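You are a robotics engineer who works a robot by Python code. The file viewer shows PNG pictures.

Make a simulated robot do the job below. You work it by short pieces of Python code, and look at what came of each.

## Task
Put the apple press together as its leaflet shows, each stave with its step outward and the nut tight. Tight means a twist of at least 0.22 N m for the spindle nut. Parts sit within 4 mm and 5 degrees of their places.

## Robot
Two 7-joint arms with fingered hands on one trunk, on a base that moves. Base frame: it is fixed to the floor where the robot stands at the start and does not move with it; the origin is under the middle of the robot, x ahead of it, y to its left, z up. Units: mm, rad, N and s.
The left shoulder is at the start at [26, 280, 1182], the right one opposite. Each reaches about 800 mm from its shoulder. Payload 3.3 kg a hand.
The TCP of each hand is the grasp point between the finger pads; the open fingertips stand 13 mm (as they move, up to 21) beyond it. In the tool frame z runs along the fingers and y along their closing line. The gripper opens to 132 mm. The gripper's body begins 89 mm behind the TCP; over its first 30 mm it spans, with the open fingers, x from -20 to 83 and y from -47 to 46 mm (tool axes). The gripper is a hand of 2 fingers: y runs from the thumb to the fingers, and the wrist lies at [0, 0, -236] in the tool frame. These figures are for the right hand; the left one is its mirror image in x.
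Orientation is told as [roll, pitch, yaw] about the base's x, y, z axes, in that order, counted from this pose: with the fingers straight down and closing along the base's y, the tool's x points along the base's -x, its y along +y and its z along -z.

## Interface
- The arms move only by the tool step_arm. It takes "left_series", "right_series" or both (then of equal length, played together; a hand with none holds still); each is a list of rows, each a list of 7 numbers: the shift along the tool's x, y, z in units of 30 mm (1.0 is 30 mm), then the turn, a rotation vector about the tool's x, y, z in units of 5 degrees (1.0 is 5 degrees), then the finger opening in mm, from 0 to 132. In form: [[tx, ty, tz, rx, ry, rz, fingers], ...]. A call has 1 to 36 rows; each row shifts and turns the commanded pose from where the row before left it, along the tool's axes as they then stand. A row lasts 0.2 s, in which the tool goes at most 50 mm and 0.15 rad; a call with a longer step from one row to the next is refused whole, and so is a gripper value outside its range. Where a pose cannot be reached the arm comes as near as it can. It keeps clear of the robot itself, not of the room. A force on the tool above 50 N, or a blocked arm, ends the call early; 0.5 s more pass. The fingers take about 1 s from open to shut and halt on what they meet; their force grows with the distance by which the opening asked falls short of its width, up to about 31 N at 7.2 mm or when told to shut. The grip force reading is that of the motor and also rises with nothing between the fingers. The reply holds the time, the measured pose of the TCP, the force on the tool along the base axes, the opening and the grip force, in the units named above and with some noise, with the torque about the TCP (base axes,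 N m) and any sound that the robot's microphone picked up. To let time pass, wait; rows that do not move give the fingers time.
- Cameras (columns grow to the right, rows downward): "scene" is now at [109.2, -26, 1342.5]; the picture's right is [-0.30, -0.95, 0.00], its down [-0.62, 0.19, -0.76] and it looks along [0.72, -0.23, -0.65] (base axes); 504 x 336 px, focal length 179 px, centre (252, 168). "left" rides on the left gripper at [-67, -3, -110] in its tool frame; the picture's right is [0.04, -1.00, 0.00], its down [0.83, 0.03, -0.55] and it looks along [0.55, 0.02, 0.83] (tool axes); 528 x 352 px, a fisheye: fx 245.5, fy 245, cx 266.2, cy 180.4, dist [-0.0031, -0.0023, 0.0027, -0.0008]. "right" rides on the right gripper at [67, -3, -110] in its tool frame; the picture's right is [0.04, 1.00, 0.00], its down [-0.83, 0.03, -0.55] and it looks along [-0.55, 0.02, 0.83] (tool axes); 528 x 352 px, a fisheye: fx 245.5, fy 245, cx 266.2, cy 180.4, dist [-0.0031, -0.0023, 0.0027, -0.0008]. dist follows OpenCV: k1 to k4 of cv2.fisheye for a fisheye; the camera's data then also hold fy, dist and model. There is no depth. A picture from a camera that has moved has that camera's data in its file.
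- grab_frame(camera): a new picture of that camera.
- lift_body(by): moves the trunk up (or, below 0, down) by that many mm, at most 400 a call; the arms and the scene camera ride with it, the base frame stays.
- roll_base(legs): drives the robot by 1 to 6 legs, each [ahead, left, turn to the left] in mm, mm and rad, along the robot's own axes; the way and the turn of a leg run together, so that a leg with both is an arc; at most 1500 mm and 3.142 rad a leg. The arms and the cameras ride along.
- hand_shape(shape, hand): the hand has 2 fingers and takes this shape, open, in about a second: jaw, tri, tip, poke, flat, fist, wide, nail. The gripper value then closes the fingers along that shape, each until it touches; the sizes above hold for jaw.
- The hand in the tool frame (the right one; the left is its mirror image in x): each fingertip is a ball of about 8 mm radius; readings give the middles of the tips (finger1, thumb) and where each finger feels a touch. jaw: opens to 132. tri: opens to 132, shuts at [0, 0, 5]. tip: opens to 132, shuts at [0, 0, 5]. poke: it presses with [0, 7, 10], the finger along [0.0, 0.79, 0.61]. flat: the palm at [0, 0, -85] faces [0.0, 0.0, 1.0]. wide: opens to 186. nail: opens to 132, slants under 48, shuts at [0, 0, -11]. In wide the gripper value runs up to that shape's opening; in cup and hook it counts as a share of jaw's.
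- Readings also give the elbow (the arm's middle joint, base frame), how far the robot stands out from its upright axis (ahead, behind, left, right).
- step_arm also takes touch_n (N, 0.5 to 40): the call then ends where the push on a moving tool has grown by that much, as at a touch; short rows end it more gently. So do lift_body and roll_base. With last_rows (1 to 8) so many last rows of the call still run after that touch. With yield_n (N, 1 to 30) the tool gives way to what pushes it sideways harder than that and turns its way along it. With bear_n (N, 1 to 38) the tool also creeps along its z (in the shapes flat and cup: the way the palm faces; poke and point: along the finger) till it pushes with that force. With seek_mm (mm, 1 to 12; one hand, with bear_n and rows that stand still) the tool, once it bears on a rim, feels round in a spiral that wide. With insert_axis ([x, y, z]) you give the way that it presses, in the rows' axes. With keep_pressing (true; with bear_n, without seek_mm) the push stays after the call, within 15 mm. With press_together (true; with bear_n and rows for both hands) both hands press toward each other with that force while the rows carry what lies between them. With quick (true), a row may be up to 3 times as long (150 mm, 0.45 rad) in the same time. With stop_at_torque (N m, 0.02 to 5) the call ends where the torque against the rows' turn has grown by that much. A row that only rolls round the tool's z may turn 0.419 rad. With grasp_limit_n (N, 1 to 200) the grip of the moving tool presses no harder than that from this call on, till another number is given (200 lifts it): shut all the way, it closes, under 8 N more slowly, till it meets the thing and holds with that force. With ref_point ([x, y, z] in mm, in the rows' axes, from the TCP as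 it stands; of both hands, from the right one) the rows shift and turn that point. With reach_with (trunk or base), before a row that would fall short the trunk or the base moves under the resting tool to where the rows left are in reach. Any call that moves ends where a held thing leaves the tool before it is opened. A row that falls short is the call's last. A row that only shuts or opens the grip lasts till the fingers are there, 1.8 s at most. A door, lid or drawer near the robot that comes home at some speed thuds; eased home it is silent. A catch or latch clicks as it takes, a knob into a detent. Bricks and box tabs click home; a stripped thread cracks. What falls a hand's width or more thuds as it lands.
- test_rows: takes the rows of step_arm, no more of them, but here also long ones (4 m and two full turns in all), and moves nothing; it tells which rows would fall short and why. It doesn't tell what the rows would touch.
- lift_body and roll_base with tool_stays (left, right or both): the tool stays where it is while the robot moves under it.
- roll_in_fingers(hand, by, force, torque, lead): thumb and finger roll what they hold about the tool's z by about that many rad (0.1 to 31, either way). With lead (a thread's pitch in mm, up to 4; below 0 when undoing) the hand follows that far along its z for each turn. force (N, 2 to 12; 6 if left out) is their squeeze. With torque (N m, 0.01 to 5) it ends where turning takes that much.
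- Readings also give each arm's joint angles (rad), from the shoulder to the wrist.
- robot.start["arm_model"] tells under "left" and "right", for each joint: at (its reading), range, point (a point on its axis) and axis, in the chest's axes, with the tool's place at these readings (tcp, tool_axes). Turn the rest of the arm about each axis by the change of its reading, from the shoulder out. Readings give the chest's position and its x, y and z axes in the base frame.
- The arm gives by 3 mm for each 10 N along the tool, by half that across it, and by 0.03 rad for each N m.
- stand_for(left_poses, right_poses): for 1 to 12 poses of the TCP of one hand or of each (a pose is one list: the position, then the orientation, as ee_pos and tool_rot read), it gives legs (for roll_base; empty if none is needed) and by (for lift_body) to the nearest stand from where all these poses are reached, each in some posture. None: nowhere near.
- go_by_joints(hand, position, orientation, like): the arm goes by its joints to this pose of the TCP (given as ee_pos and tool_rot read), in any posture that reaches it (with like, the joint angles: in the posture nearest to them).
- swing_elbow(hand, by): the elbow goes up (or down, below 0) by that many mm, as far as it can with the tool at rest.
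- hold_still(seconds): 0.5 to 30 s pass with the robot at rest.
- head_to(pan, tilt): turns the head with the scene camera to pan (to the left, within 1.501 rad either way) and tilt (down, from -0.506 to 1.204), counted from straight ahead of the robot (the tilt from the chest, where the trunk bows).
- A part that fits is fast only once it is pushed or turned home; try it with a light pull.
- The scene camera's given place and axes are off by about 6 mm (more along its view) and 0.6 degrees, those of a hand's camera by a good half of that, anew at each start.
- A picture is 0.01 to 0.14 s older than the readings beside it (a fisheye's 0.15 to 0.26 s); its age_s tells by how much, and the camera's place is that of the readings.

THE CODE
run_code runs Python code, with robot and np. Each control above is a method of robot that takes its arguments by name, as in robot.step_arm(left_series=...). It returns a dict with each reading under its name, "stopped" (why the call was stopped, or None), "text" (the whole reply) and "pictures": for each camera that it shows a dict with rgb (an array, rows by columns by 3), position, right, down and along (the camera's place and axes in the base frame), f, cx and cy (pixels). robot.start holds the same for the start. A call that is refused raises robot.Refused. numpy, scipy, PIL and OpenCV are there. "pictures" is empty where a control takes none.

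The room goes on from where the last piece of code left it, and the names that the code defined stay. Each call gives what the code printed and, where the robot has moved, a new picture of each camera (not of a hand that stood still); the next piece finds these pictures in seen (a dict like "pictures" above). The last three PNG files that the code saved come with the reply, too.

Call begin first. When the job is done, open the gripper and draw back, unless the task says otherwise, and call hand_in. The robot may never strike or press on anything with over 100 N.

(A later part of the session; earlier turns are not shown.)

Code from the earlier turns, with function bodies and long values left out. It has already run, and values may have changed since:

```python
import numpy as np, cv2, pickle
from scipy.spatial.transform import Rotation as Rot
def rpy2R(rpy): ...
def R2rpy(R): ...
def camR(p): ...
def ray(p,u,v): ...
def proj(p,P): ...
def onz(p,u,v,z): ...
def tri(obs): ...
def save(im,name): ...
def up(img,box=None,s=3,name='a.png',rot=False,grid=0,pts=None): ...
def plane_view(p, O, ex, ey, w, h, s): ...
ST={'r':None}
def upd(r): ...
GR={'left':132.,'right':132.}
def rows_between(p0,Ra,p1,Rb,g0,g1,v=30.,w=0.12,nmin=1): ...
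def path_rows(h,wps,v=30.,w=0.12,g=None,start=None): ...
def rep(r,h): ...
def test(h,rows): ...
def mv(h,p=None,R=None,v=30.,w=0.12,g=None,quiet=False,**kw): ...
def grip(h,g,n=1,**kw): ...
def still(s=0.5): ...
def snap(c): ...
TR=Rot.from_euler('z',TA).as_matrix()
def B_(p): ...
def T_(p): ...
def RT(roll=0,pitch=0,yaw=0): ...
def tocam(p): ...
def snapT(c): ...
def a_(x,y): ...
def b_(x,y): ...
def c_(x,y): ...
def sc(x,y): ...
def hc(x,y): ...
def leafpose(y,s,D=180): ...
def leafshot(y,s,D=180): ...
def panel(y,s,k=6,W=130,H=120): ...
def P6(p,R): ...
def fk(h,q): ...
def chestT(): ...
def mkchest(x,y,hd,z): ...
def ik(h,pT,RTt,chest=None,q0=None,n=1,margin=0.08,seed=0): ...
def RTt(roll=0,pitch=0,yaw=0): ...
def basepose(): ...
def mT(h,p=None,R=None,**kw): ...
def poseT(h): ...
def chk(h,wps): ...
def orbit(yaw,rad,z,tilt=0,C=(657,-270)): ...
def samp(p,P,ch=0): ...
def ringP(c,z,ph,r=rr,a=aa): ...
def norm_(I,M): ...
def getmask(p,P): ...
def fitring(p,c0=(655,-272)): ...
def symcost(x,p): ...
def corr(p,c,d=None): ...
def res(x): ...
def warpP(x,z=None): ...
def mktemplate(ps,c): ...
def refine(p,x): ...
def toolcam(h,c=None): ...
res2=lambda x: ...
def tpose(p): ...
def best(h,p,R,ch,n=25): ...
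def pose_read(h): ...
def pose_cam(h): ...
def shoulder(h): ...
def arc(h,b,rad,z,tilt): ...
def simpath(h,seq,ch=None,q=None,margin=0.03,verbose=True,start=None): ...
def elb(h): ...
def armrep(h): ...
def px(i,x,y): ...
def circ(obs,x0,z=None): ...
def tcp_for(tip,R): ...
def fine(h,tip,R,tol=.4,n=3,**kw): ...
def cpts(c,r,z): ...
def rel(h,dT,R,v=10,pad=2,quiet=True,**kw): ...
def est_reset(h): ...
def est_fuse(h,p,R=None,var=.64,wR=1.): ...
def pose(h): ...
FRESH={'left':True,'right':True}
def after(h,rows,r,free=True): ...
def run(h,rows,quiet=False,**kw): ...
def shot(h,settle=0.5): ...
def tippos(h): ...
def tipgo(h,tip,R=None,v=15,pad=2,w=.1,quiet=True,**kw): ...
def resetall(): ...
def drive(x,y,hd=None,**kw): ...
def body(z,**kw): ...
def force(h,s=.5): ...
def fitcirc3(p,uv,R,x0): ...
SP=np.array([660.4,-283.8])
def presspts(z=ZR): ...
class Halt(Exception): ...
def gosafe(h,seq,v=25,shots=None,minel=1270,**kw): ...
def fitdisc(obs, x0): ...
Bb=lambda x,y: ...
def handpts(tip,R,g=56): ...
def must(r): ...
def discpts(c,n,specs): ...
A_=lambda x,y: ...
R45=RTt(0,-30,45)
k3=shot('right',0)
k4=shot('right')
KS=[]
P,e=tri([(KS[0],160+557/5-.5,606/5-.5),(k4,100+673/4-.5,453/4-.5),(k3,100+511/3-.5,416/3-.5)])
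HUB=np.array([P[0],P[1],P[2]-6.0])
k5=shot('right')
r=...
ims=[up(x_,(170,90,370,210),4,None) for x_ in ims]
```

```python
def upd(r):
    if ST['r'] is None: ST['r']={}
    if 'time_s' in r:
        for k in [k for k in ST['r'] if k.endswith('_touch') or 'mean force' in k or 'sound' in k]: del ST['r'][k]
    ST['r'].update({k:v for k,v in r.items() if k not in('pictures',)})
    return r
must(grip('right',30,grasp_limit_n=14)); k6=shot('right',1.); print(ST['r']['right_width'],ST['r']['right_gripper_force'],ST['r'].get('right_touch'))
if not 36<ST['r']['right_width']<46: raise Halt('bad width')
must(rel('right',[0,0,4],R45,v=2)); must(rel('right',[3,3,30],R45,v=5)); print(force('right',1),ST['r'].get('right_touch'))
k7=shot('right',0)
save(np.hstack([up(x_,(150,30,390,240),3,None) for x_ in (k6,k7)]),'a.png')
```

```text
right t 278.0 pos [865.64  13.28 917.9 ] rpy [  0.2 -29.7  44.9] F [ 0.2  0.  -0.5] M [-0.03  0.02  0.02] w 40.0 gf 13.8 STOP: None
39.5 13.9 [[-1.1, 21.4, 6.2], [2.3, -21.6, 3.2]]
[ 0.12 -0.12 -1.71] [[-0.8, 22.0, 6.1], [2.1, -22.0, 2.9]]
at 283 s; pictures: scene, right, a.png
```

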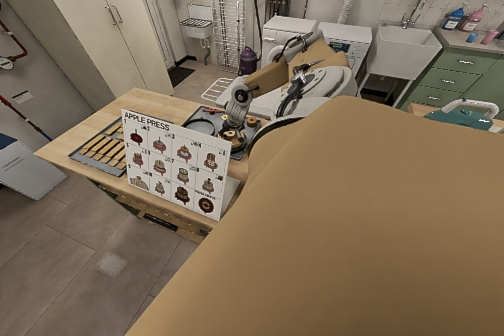

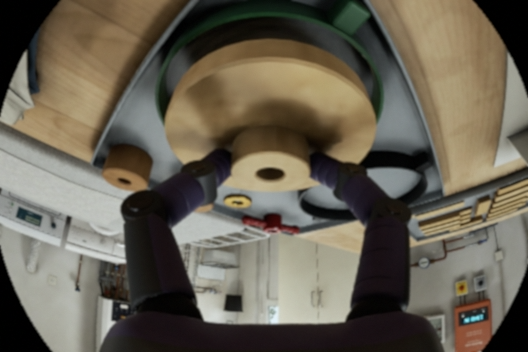

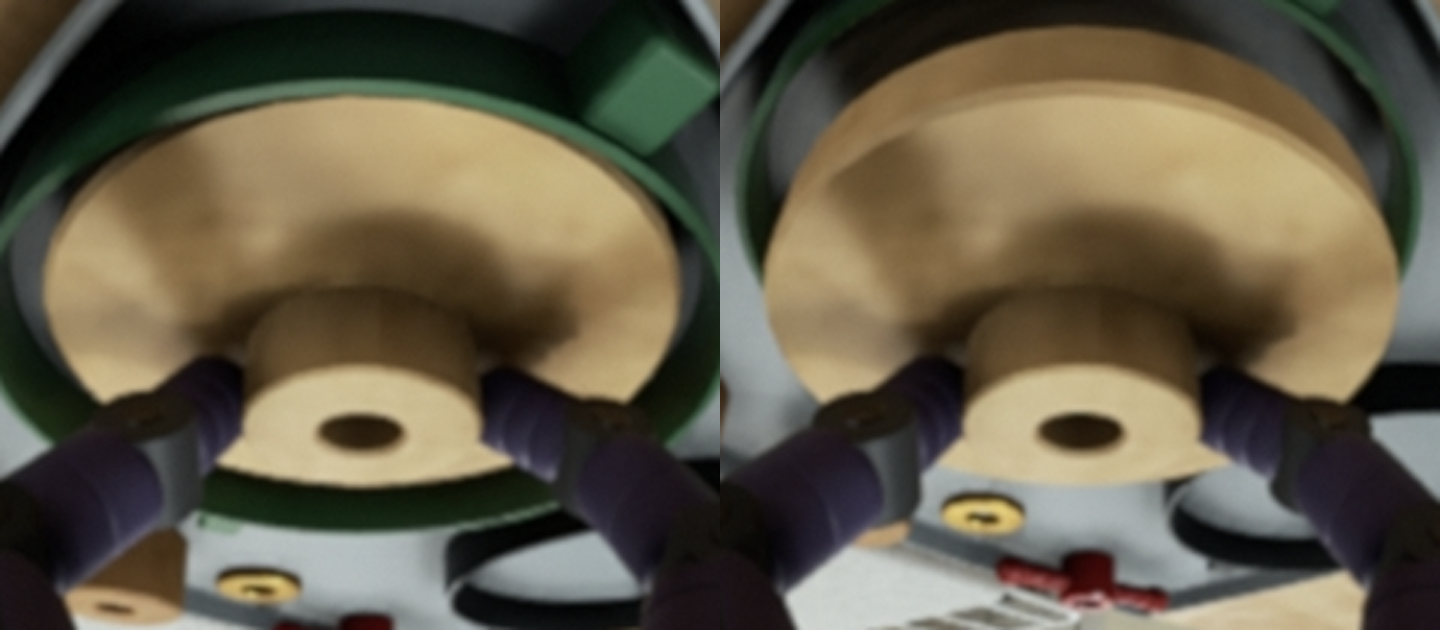

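```python
gosafe('right',[(tcp_for([885,30,1150],R45),R45)])
assert tippos('right')[0][2]>1143
must(drive(130,-664,90)); armrep('right'); print(tippos('right')[0])
k8=shot('right')
up(k8,(130,10,400,260),4,'b.png',grid=20)
```

```text
right t 285.0 pos [ 882.91   27.96 1155.  ] rpy [  0.2 -29.7  45. ] F [-0.1  0.6 -1.6] M [-0.03  0.    0.02] w 39.0 gf 14.4 STOP: None
   q [ 1.28  1.54 -1.04  1.66 -1.46 -0.39  0.84] elbow [ 797. -277. 1383.] chest z 1378.1
base [ 129.9 -663.6   90.3] STOP None
   q [ 1.28  1.54 -1.04  1.67 -1.46 -0.39  0.84] elbow [ 704. -607. 1383.] chest z 1377.9
[ 791.66 -301.49 1150.51]
at 288 s; pictures: scene, right, left, b.png
```

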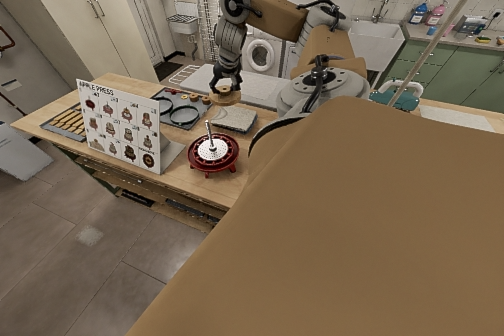

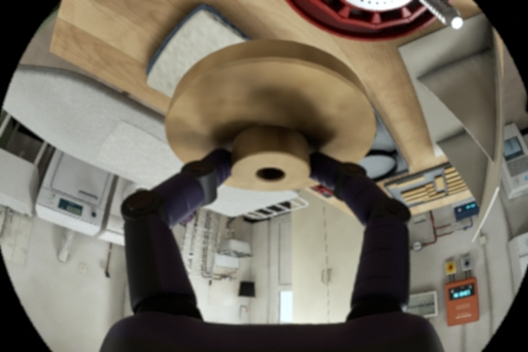

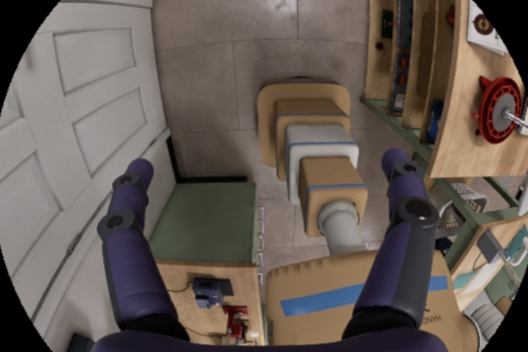

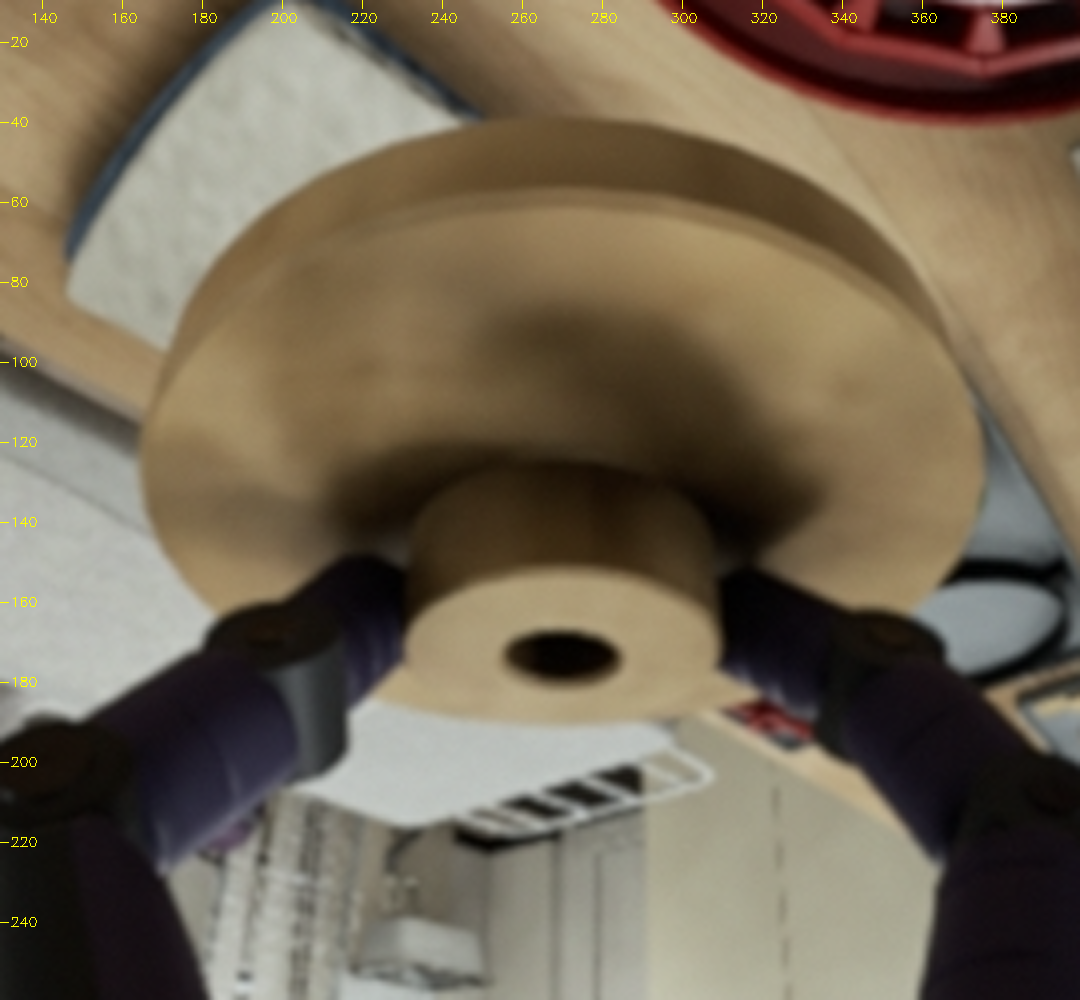

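```python
R70=RTt(0,-30,70)
gosafe('right',[(tcp_for([SP[0]+40,SP[1],1148],R70),R70),(tcp_for([*SP,1145],R70),R70)]); shot('right')
must(tipgo('right',[*SP,1137],R70,v=4,touch_n=4)); k9=shot('right'); print(tippos('right')[0])
r=tipgo('right',[*SP,1070],R70,v=3,touch_n=4,quiet=False); print(force('right'))
k10=shot('right')
save(np.hstack([up(x_,(150,0,390,240),3,None,pts=proj(x_,presspts())) for x_ in (k9,k10)]),'a.png')
```

```text
right t 289.4 pos [ 697.5  -285.97 1153.3 ] rpy [ -0.2 -30.2  70.3] F [ 0.7 -0.4 -1.3] M [0.   0.02 0.  ] w 38.8 gf 13.8 STOP: None
   q [ 1.24  1.59 -1.04  1.95 -1.34 -0.26  0.66] elbow [ 706. -623. 1388.] chest z 1378.2
right t 290.3 pos [ 661.46 -284.81 1148.1 ] rpy [ -0.1 -30.3  70.1] F [-0.2 -0.  -1.4] M [ 0.   -0.02  0.  ] w 38.8 gf 13.9 STOP: None
   q [ 1.24  1.54 -1.02  2.08 -1.42 -0.32  0.85] elbow [ 702. -605. 1381.] chest z 1378.2
[ 660.15 -283.7  1137.3 ]
right t 297.4 pos [ 658.74 -287.96 1073.4 ] rpy [ -0.1 -29.9  70. ] F [-0.1 -0.2 -1.9] M [-0.02  0.    0.03] w 38.6 gf 14.2 STOP: None
[-0.04  0.23 -1.8 ]
at 298 s; pictures: scene, right, a.png
```

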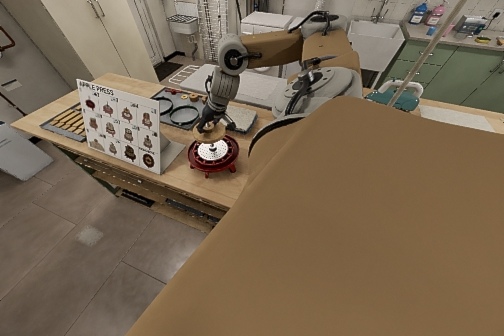

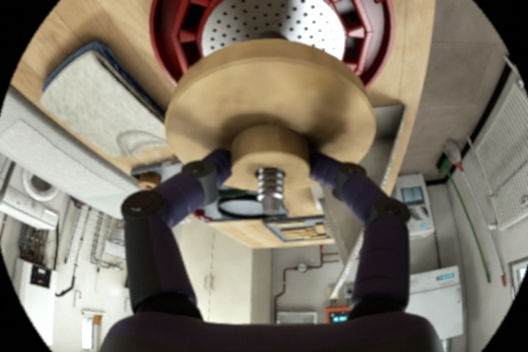

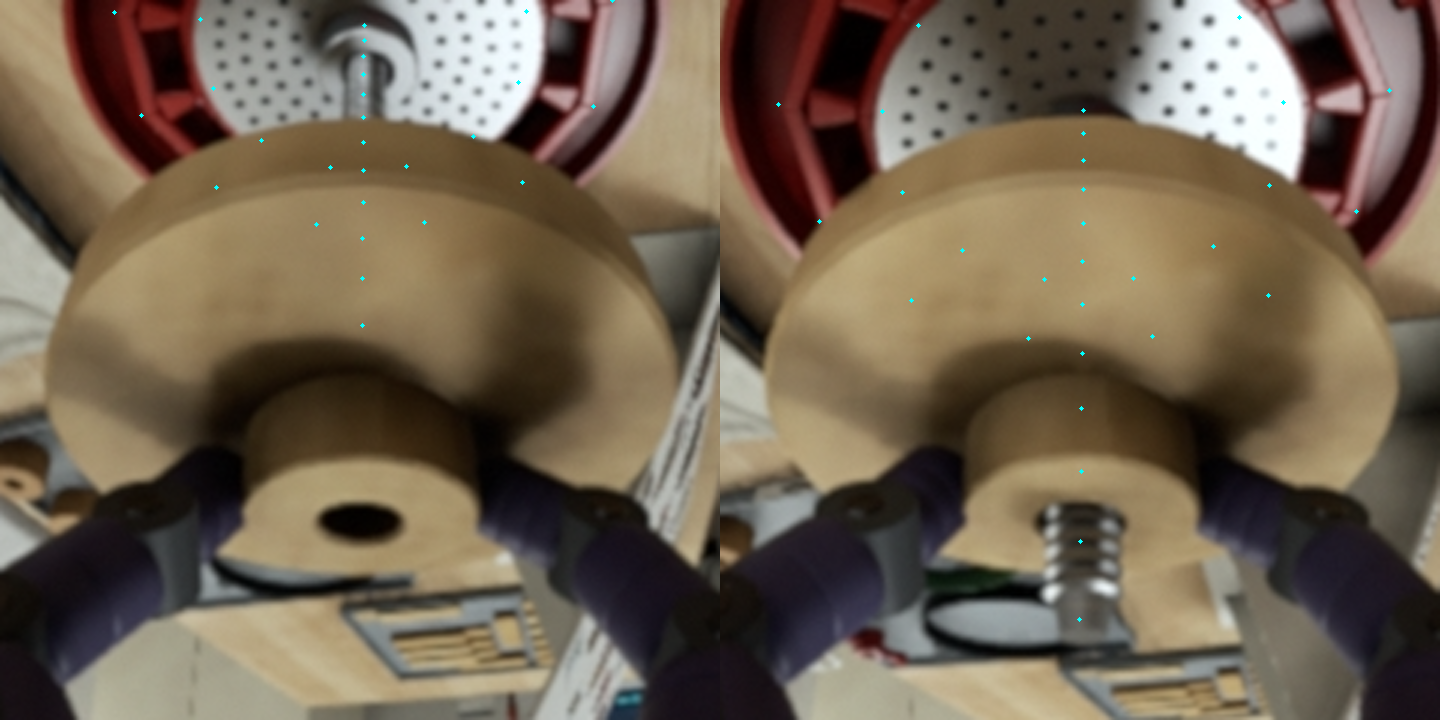

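```python
must(tipgo('right',[*SP,1010],R70,v=5,touch_n=4)); shot('right')
r=tipgo('right',[*SP,992],R70,v=1.2,touch_n=3,quiet=False); F=force('right'); tp,_=tippos('right'); print(F,tp)
assert r['stopped'] and 996<tp[2]<1006
must(grip('right',48)); must(grip('right',60))
dirv=np.array([np.cos(np.radians(70)),np.sin(np.radians(70)),0])
must(tipgo('right',tp+[0,0,30],R70,v=10))
gosafe('right',[(tcp_for(tp-dirv*25+[0,0,60],R70),R70),(tcp_for([*(tp-dirv*40)[:2],1125],R70),R70)])
k11=shot('right')
up(k11,(130,0,400,260),4,'a.png',grid=20,pts=proj(k11,np.vstack([presspts(),cpts(SP,62.5,987),cpts(SP,22,1006)])))
```

```text
right t 304.4 pos [ 658.04 -287.62 1005.5 ] rpy [  0.1 -29.9  70. ] F [-0.2  0.3  0.7] M [0.01 0.02 0.01] w 38.2 gf 14.2 STOP: stopped in row 10 (right hand): the force on the tool changed by as much as was asked; the commanded pose now lies on the row's line, as far along as the tool got
[ 0.26 -0.08 -0.02] [ 658.82 -285.46 1001.51]
right t 306.0 pos [ 658.01 -287.52 1005.6 ] rpy [ -0.1 -29.9  70. ] F [-0.5  0.2  0.3] M [0.03 0.03 0.02] w 48.2 gf 0.2 STOP: None
right t 306.7 pos [ 658.01 -287.52 1005.6 ] rpy [ -0.1 -29.9  70. ] F [-0.   0.6 -0.2] M [0. 0. 0.] w 60.2 gf 0.1 STOP: None
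right t 308.6 pos [ 650.57 -310.69 1065.9 ] rpy [ -0.1 -30.   70. ] F [-0.5  1.   0.2] M [-0.02  0.03  0.02] w 60.5 gf 0.0 STOP: None
   q [ 0.96  1.61 -1.18  2.15 -1.   -0.49  0.77] elbow [ 702. -626. 1382.] chest z 1378.2
right t 309.5 pos [ 644.53 -325.38 1128.1 ] rpy [  0.1 -30.   70. ] F [0.2 0.5 0.1] M [-0.01  0.03  0.  ] w 60.5 gf 0.1 STOP: None
   q [ 1.09  1.66 -1.    2.28 -1.31 -0.35  0.94] elbow [ 702. -634. 1395.] chest z 1378.2
at 310 s; pictures: scene, right, a.png
```

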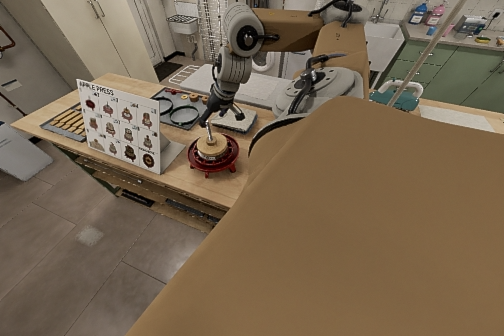

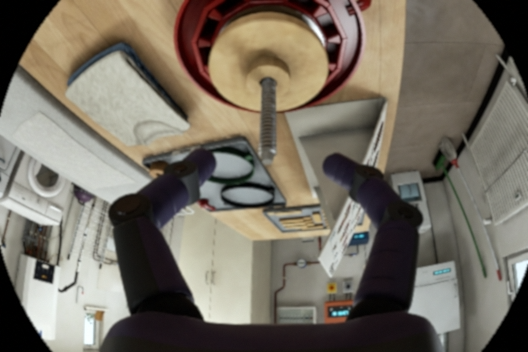

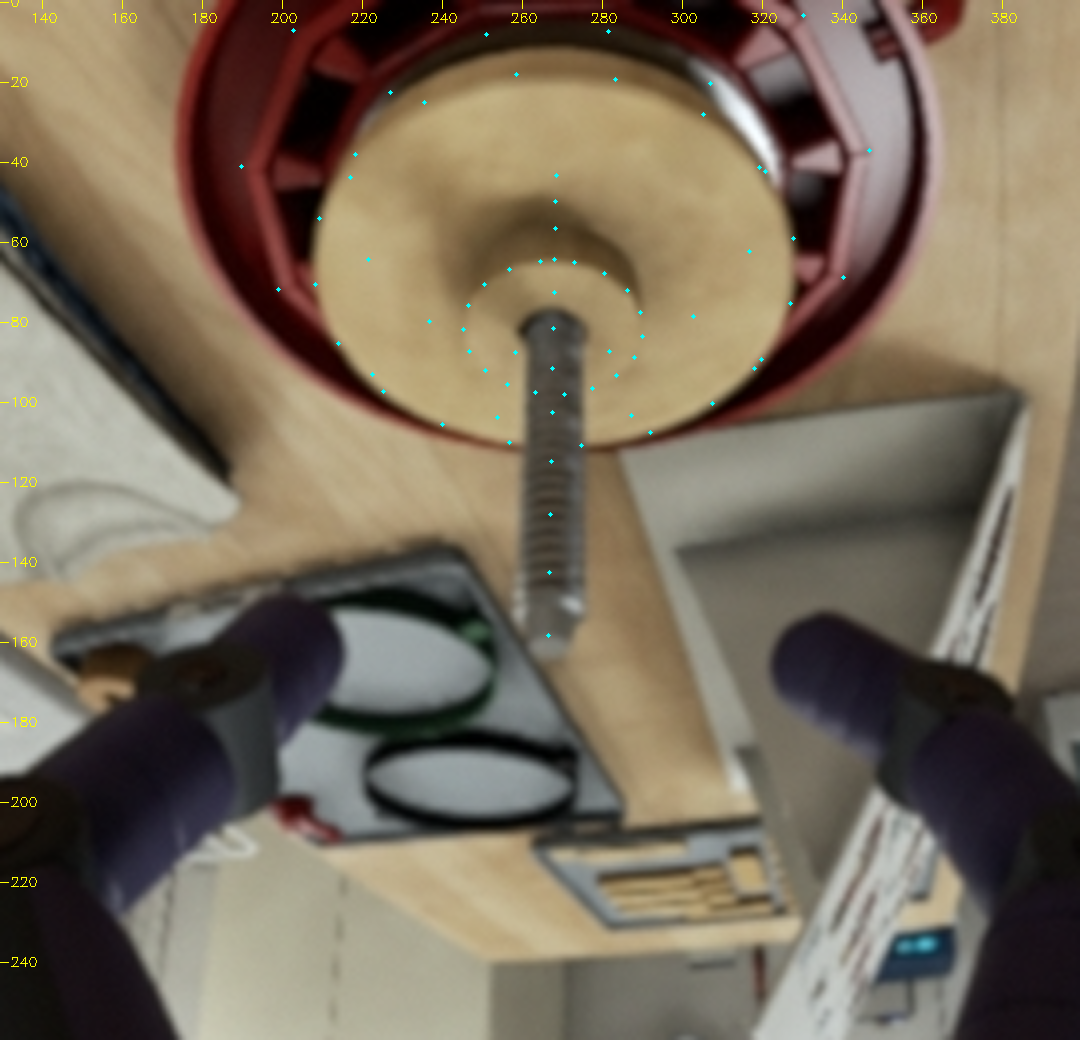

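```python
tc=toolcam('right')
out=[]
grip('right',36)
for shp in ('jaw','tip','nail'):
    if shp!='jaw':
        upd(robot.hand_shape(shape=shp,hand='right')); grip('right',36)
    p=shot('right'); q=dict(tc); q['rgb']=p['rgb']; print(shp,ST['r']['right_fingertips'],ST['r']['right_width'])
    im=plane_view(q,[0,-75,-70],[0,1,0],[0,0,1],150,100,6); im=np.clip(im*2.2,0,255).astype(np.uint8).copy()
    for y in range(-70,71,10): cv2.line(im,((y+75)*6,585),((y+75)*6,600),(255,255,0)); cv2.putText(im,str(y),((y+75)*6-10,580),0,.4,(255,0,0),1)
    for z in range(-60,21,10): cv2.line(im,(0,(z+70)*6),(15,(z+70)*6),(255,255,0)); cv2.putText(im,str(z),(18,(z+70)*6+4),0,.4,(255,0,0),1)
    out.append(im)
    if shp=='jaw': save(im,'a.png')
    if shp=='tip': save(im,'b.png')
    if shp=='nail': save(im,'c.png')
upd(robot.hand_shape(shape='jaw',hand='right')); GR['right']=132.; print(ST['r']['right_width'])
```

```text
right t 311.1 pos [ 644.65 -325.04 1127.6 ] rpy [ -0.1 -29.9  70. ] F [-0.7  0.3 -1. ] M [0.01 0.03 0.02] w 34.9 gf 0.1 STOP: None
jaw [[-0.1, 25.9, 4.8], [-0.3, -25.9, 4.6]] 36.3
right t 314.9 pos [ 643.68 -325.28 1128.9 ] rpy [ -0.1 -29.9  70. ] F [-0.1 -0.2 -0.5] M [ 0.02 -0.    0.  ] w 35.0 gf 0.0 STOP: None
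tip [[-0.5, 25.8, 5.7], [0.5, -25.7, 5.1]] 34.9
right t 319.0 pos [ 643.68 -325.28 1128.9 ] rpy [ -0.1 -29.9  70. ] F [-0.4  0.  -0.1] M [-0.03  0.03  0.03] w 36.7 gf 0.1 STOP: None
nail [[0.4, 24.3, -11.5], [0.4, -27.6, -11.4]] 36.1
129.0
at 320 s; pictures: scene, right, a.png, b.png, c.png
```

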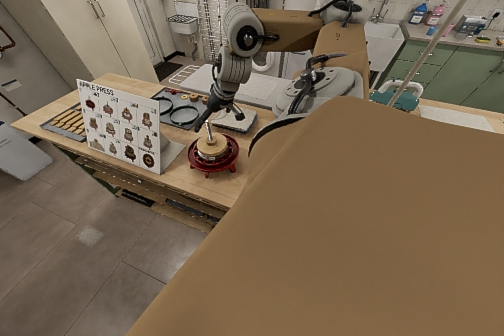

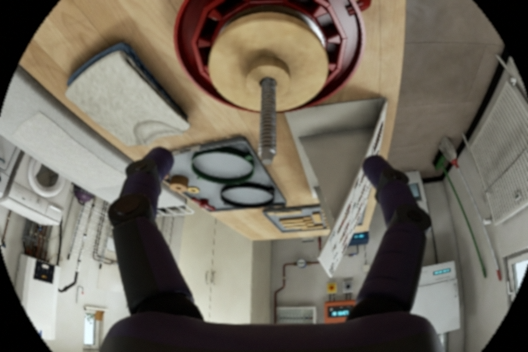

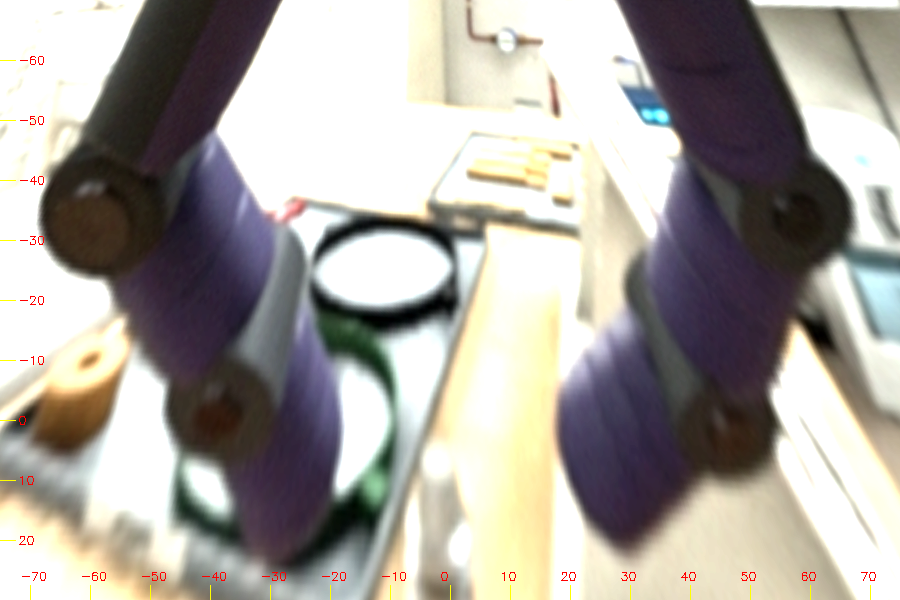

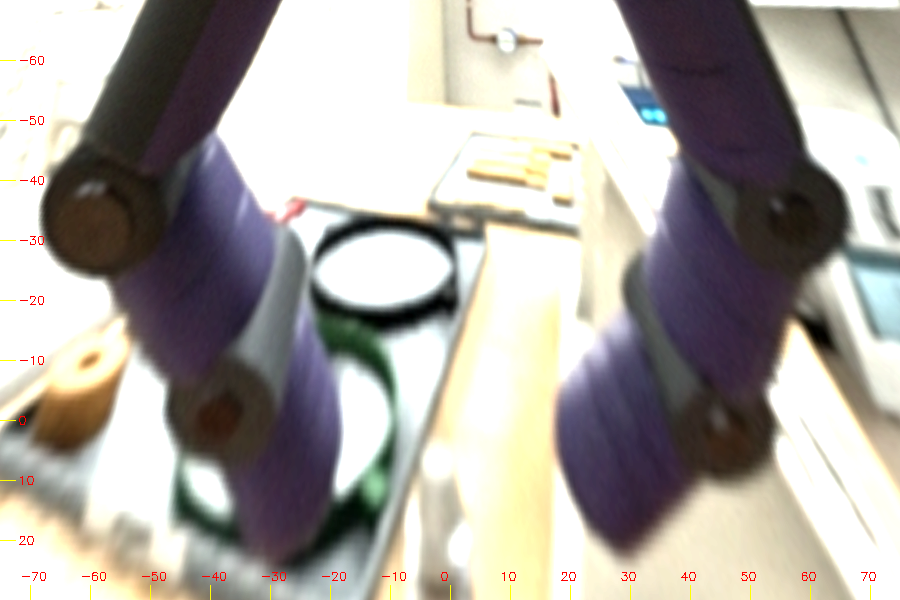

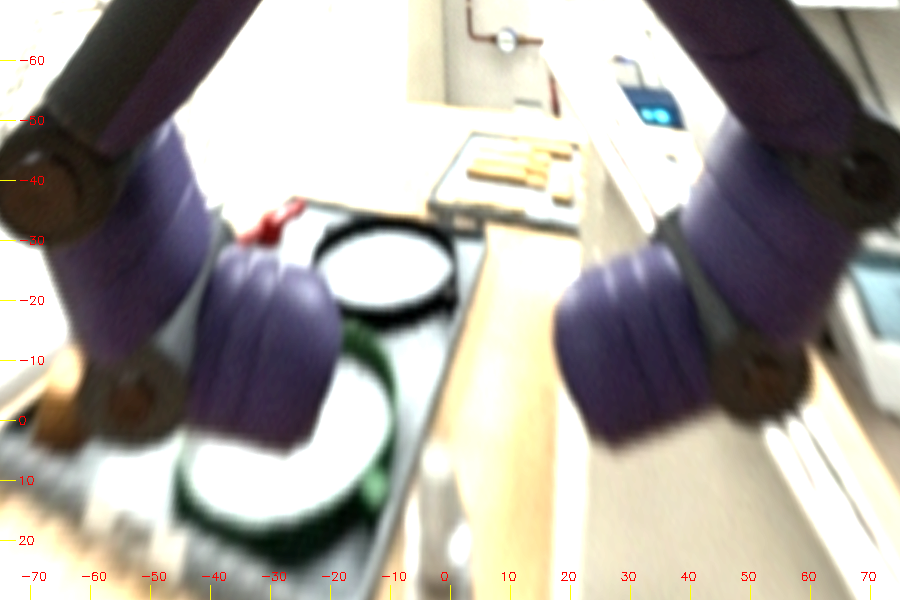

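```python
resetall()
must(drive(-20,-600,90))
def robp(a,l,z):
    bx,by,hd=basepose(); Rz=Rot.from_euler('z',hd,degrees=True).as_matrix(); return np.array([bx,by,0])+Rz@[a,l,0]+[0,0,z]
gosafe('right',[(robp(420,-380,1170),RTt(0,-15,80)),(robp(400,-220,1220),RTt(0,0,90))],minel=1100)
must(drive(-20,-600,0)); must(drive(0,420,0))
robot.head_to(pan=0,tilt=0.9)
armrep('left');armrep('right');print(poseT('left')[0],poseT('right')[0])
```

```text
base [ -18.4 -602.5   90.4] STOP None
right t 325.6 pos [ 358.02 -179.53 1169.7 ] rpy [ -0.4 -15.1  80.2] F [-0.2  0.   0.2] M [-0.04 -0.01  0.  ] w 132.0 gf 0.1 STOP: None
   q [-0.67  2.4   0.56  1.98 -0.95  0.2   1.24] elbow [ 449. -420. 1542.] chest z 1379.4
Traceback (most recent call last):
  File "code68", line 6, in <module>
    gosafe('right',[(robp(420,-380,1170),RTt(0,-15,80)),(robp(400,-220,1220),RTt(0,0,90))],minel=1100)
    ~~~~~~^^^^^^^^^^^^^^^^^^^^^^^^^^^^^^^^^^^^^^^^^^^^^^^^^^^^^^^^^^^^^^^^^^^^^^^^^^^^^^^^^^^^^^^^^^^^
  File "code44", line 6, in gosafe
    if 'every row' not in t: raise Halt('NOT REACHABLE %s %s'%(np.round(p),t))
                             ^^^^^^^^^^^^^^^^^^^^^^^^^^^^^^^^^^^^^^^^^^^^^^^^^
Halt: NOT REACHABLE [ 199. -201. 1220.] right hand would fall short: row 2 (row 2: joint 2, 5 at its end (1 is at the shoulder); short by 48.0 mm and 0.105 rad; another posture of the arm reaches the last pose; with reach_with the robot looks for a place from which the rows are in reach)
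at 326 s; pictures: scene, right, left
```

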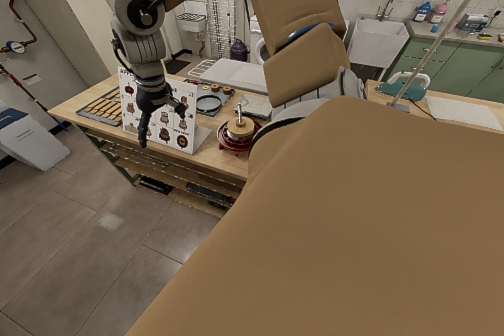

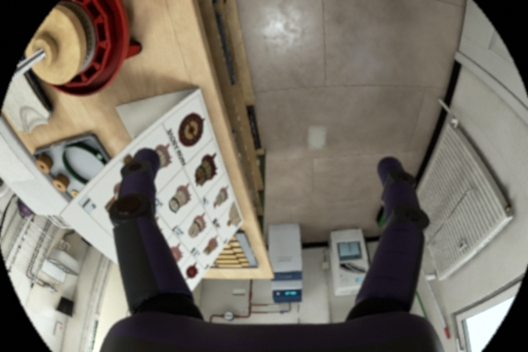

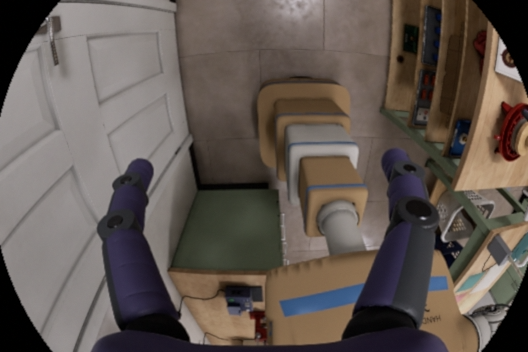

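```python
must(drive(-120,-350,90)); must(drive(-120,-350,0))
def gojoints(h,p,R,like):
    r=upd(robot.go_by_joints(hand=h,position=[float(x) for x in B_(p)],orientation=[float(x) for x in R2rpy(TR@R)],like=[float(x) for x in like])); est_reset(h); FRESH[h]=True; rep(r,h); armrep(h); return r
must(gojoints('right',robp(410,-220,1230),RTt(),[2.2,0.3,-2.2,1.3,-1.2,.8,1.0]))
must(drive(0,420,0))
robot.head_to(pan=0,tilt=0.9)
armrep('left');armrep('right');print(poseT('left')[0],poseT('right')[0])
```

```text
base [-124.5 -349.1   90.4] STOP None
base [-112.9 -347.3    0.5] STOP None
right t 338.8 pos [ 298.08 -562.81 1230.4 ] rpy [0.2 0.  0.3] F [-1.6  0.2 -0.4] M [ 0.01 -0.04  0.02] w 132.0 gf 0.1 STOP: None
   q [ 2.28  0.36 -2.09  1.62 -1.3   0.64  1.19] elbow [ 132. -705. 1550.] chest z 1379.4
base [ -1.2 420.1   0.5] STOP None
   q [ 2.59 -0.02 -2.55  1.24 -1.09  1.24 -2.11] elbow [ 189.  684. 1612.] chest z 1378.7
   q [ 2.28  0.36 -2.09  1.62 -1.3   0.64  1.19] elbow [ 244.   64. 1551.] chest z 1378.7
[ 425.64  618.28 1350.5 ] [ 411.34  206.34 1230.1 ]
at 345 s; pictures: scene, right, left
```

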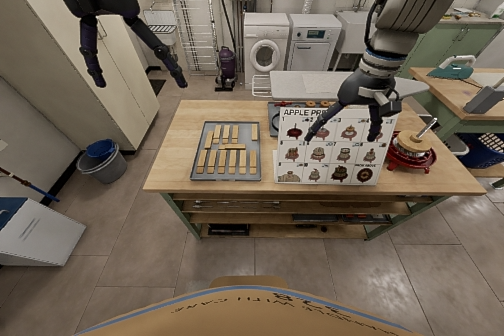

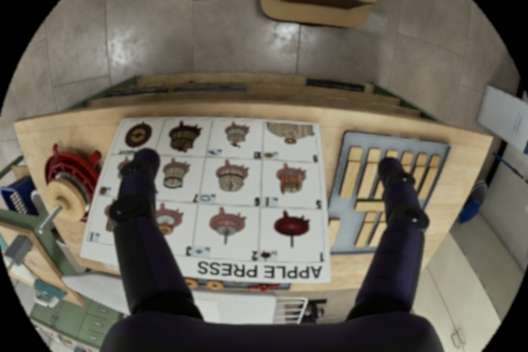

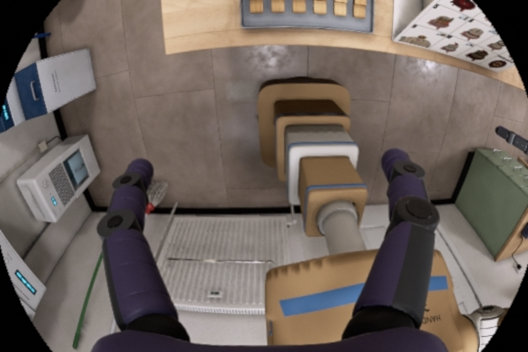

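```python
gosafe('left',[([430,660,1260],RTt())],minel=1000)
must(drive(0,740,0)); must(body(1280)); must(drive(150,740,0))
RS=[]
gosafe('right',[([560,540,1000],RTt(0,5,0)),([650,560,1010],RTt(0,0,0)),([740,520,990],RTt(0,-15,0)),([600,470,990],RTt(0,0,0))],shots=RS,minel=1000)
ims=[plane_view(p,[940,730,895],[0,-1,0],[-1,0,0],380,440,2) for p in RS]
save(np.hstack(ims[:2]),'a.png');save(np.hstack(ims[2:]),'b.png')
```

```text
left t 347.0 pos [ 427.15  661.21 1260.8 ] rpy [-0.1 -0.2  0.1] F [ 0.8 -0.1  0.2] M [ 0.02 -0.07  0.  ] w 131.9 gf 0.0 STOP: None
   q [ 2.41  0.26 -2.33  1.5  -1.16  0.82 -2.06] elbow [ 220.  762. 1578.] chest z 1379.9
base [  1.8 746.1   0.8] STOP None
chest [   4.57  742.93 1280.2 ] STOP None
base [152.2 743.7  -0. ] STOP None
right t 355.7 pos [ 562.74  541.51 1000.8 ] rpy [0.1 4.9 0.2] F [-1.3  0.3  0. ] M [-0.01  0.01 -0.01] w 132.0 gf 0.1 STOP: None
   q [ 1.94  0.31 -2.09  1.56 -1.19  0.43  1.22] elbow [ 443.  398. 1368.] chest z 1280.7
right t 358.4 pos [ 649.94  559.63 1009.9 ] rpy [0.2 0.2 0.2] F [-0.7 -0.3 -0.4] M [ 0.04 -0.   -0.03] w 132.0 gf 0.1 STOP: None
   q [ 1.9   0.07 -2.22  1.03 -1.18  0.59  0.97] elbow [ 454.  466. 1356.] chest z 1280.7
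right t 360.7 pos [740.86 519.11 989.3 ] rpy [  0.  -15.1   0.2] F [ 0.1 -0.6  0.1] M [ 0.   -0.01 -0.01] w 132.0 gf 0.1 STOP: None
   q [ 1.78  0.12 -2.2   0.85 -1.02  0.35  0.84] elbow [ 464.  448. 1326.] chest z 1282.0
right t 363.7 pos [600.09 471.03 990.6 ] rpy [-0.1 -0.2 -0.1] F [ 0.1 -0.4  0.2] M [ 0.04 -0.02  0.  ] w 132.0 gf 0.1 STOP: None
   q [ 1.91  0.47 -2.09  1.49 -1.22  0.31  1.  ] elbow [ 434.  354. 1352.] chest z 1279.1
at 364 s; pictures: scene, right, left, a.png, b.png
```

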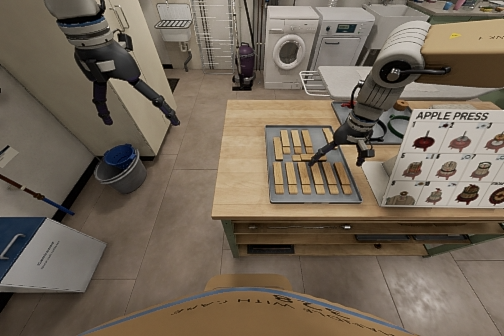

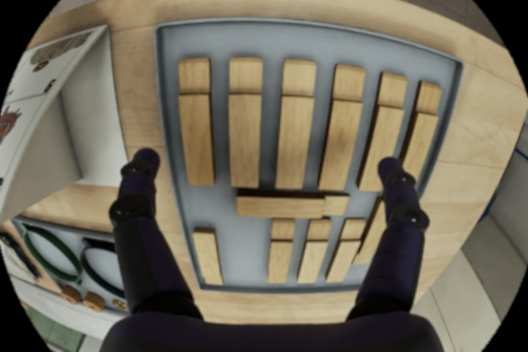

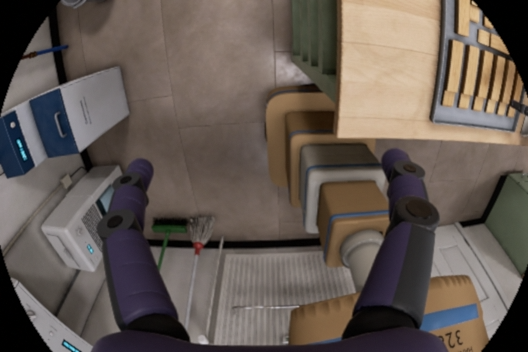

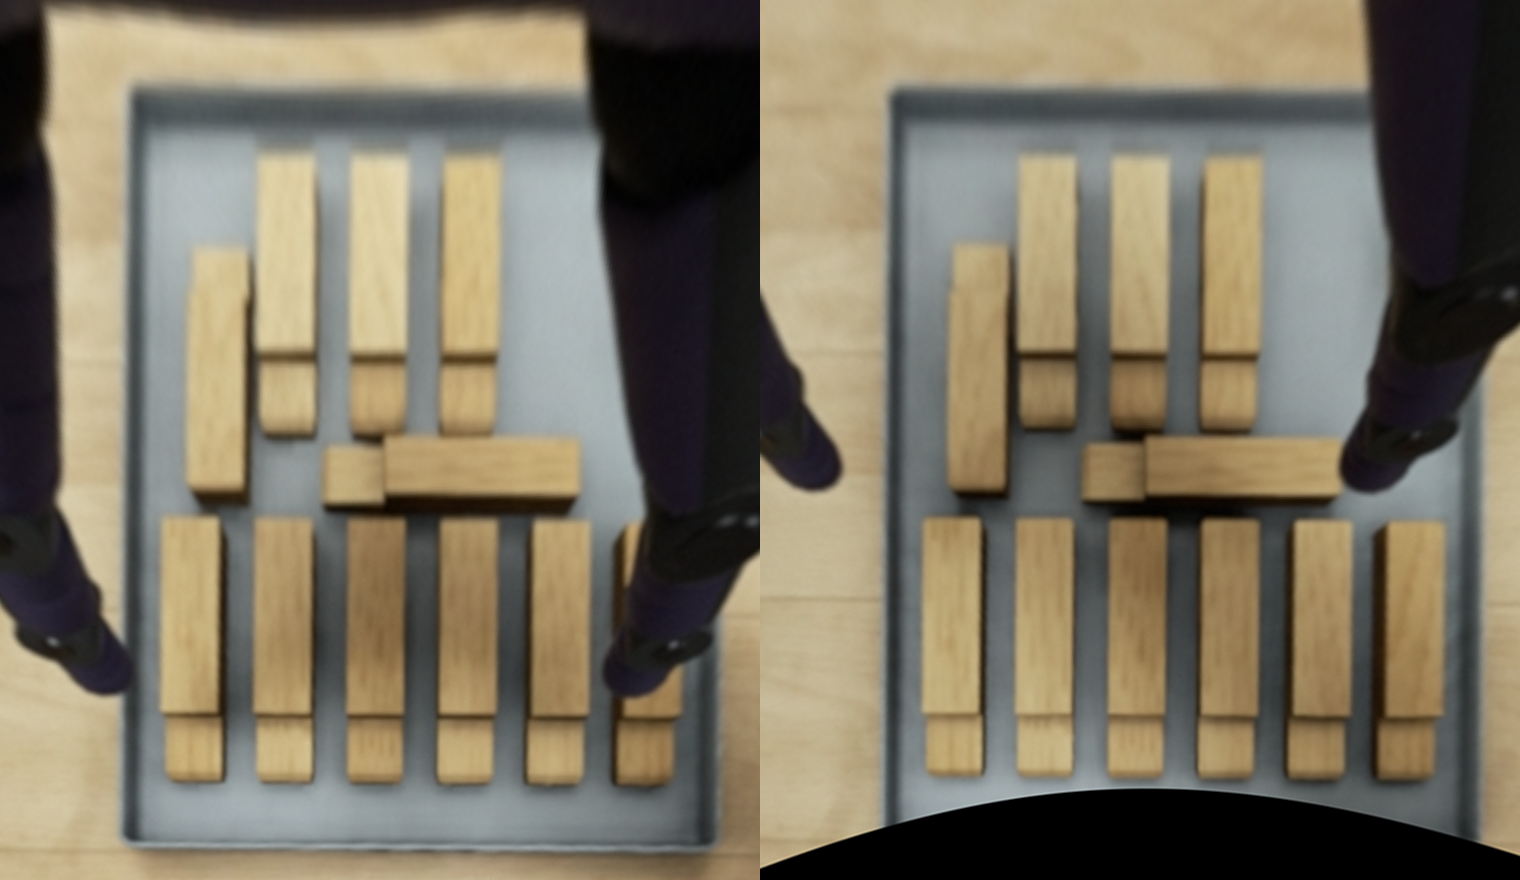

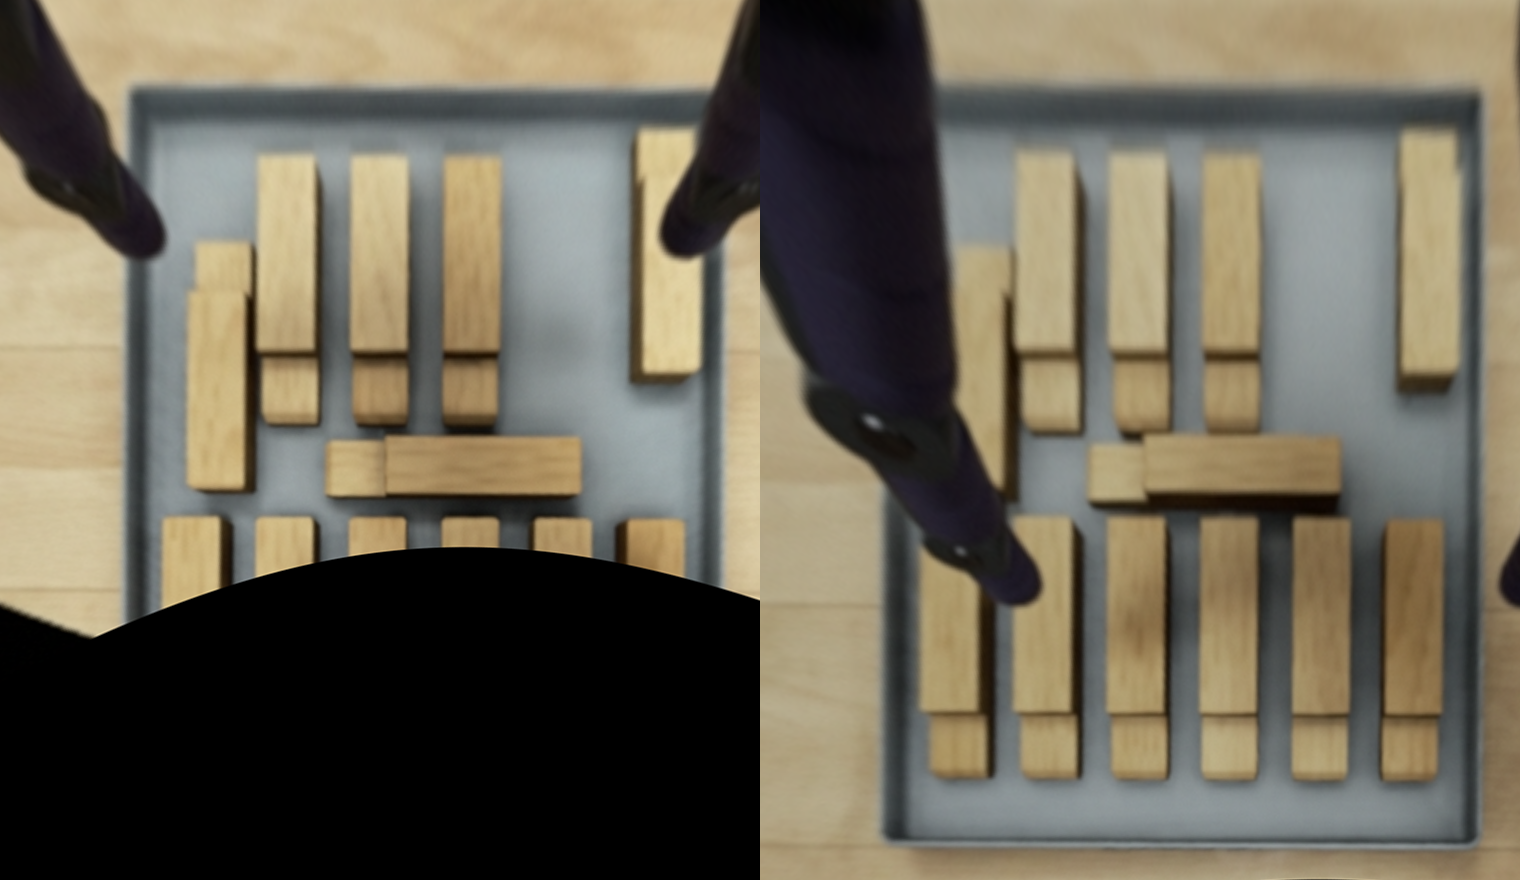

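```python
def pv(i,x,y): # rectified pixel -> obs
    P=np.array([940-y/2,730-x/2,895.]); return (RS[i],*proj(RS[i],P))
print('thick top corner',tri([pv(0,579,438),pv(2,581,437),pv(3,1340-760,437)]))
print('thick top corner2',tri([pv(0,385,495),pv(2,385,493),pv(3,1146-760,493)]))
print('thin top corner',tri([pv(0,324,504),pv(1,1083-760,499),pv(2,327,495),pv(3,1089-760,503)]))
print('front row step',tri([pv(0,161,713),pv(1,922-760,713),pv(3,919-760,711)]))
print('rear end',tri([pv(0,258,152),pv(1,1018-760,155),pv(2,258,155),pv(3,1016-760,151)]))
up(RS[3],(160,30,460,260),5,'a.png',grid=20)
up(RS[2],(140,0,440,200),5,'b.png',grid=20)
```

```text
thick top corner (array([721.37, 439.97, 894.99]), [0.4, 0.5, 0.1])
thick top corner2 (array([693.68, 537.43, 894.17]), [0.3, 0.2, 0.4])
thin top corner (array([694.14, 568.92, 887.45]), [0.1, 0.1, 0.4, 0.1])
front row step (array([583.35, 648.18, 897.45]), [0.7, 0.2, 0.5])
rear end (array([858.15, 599.72, 898.75]), [0.1, 0.4, 0.4, 0.2])
at 364 s; pictures: a.png, b.png
```

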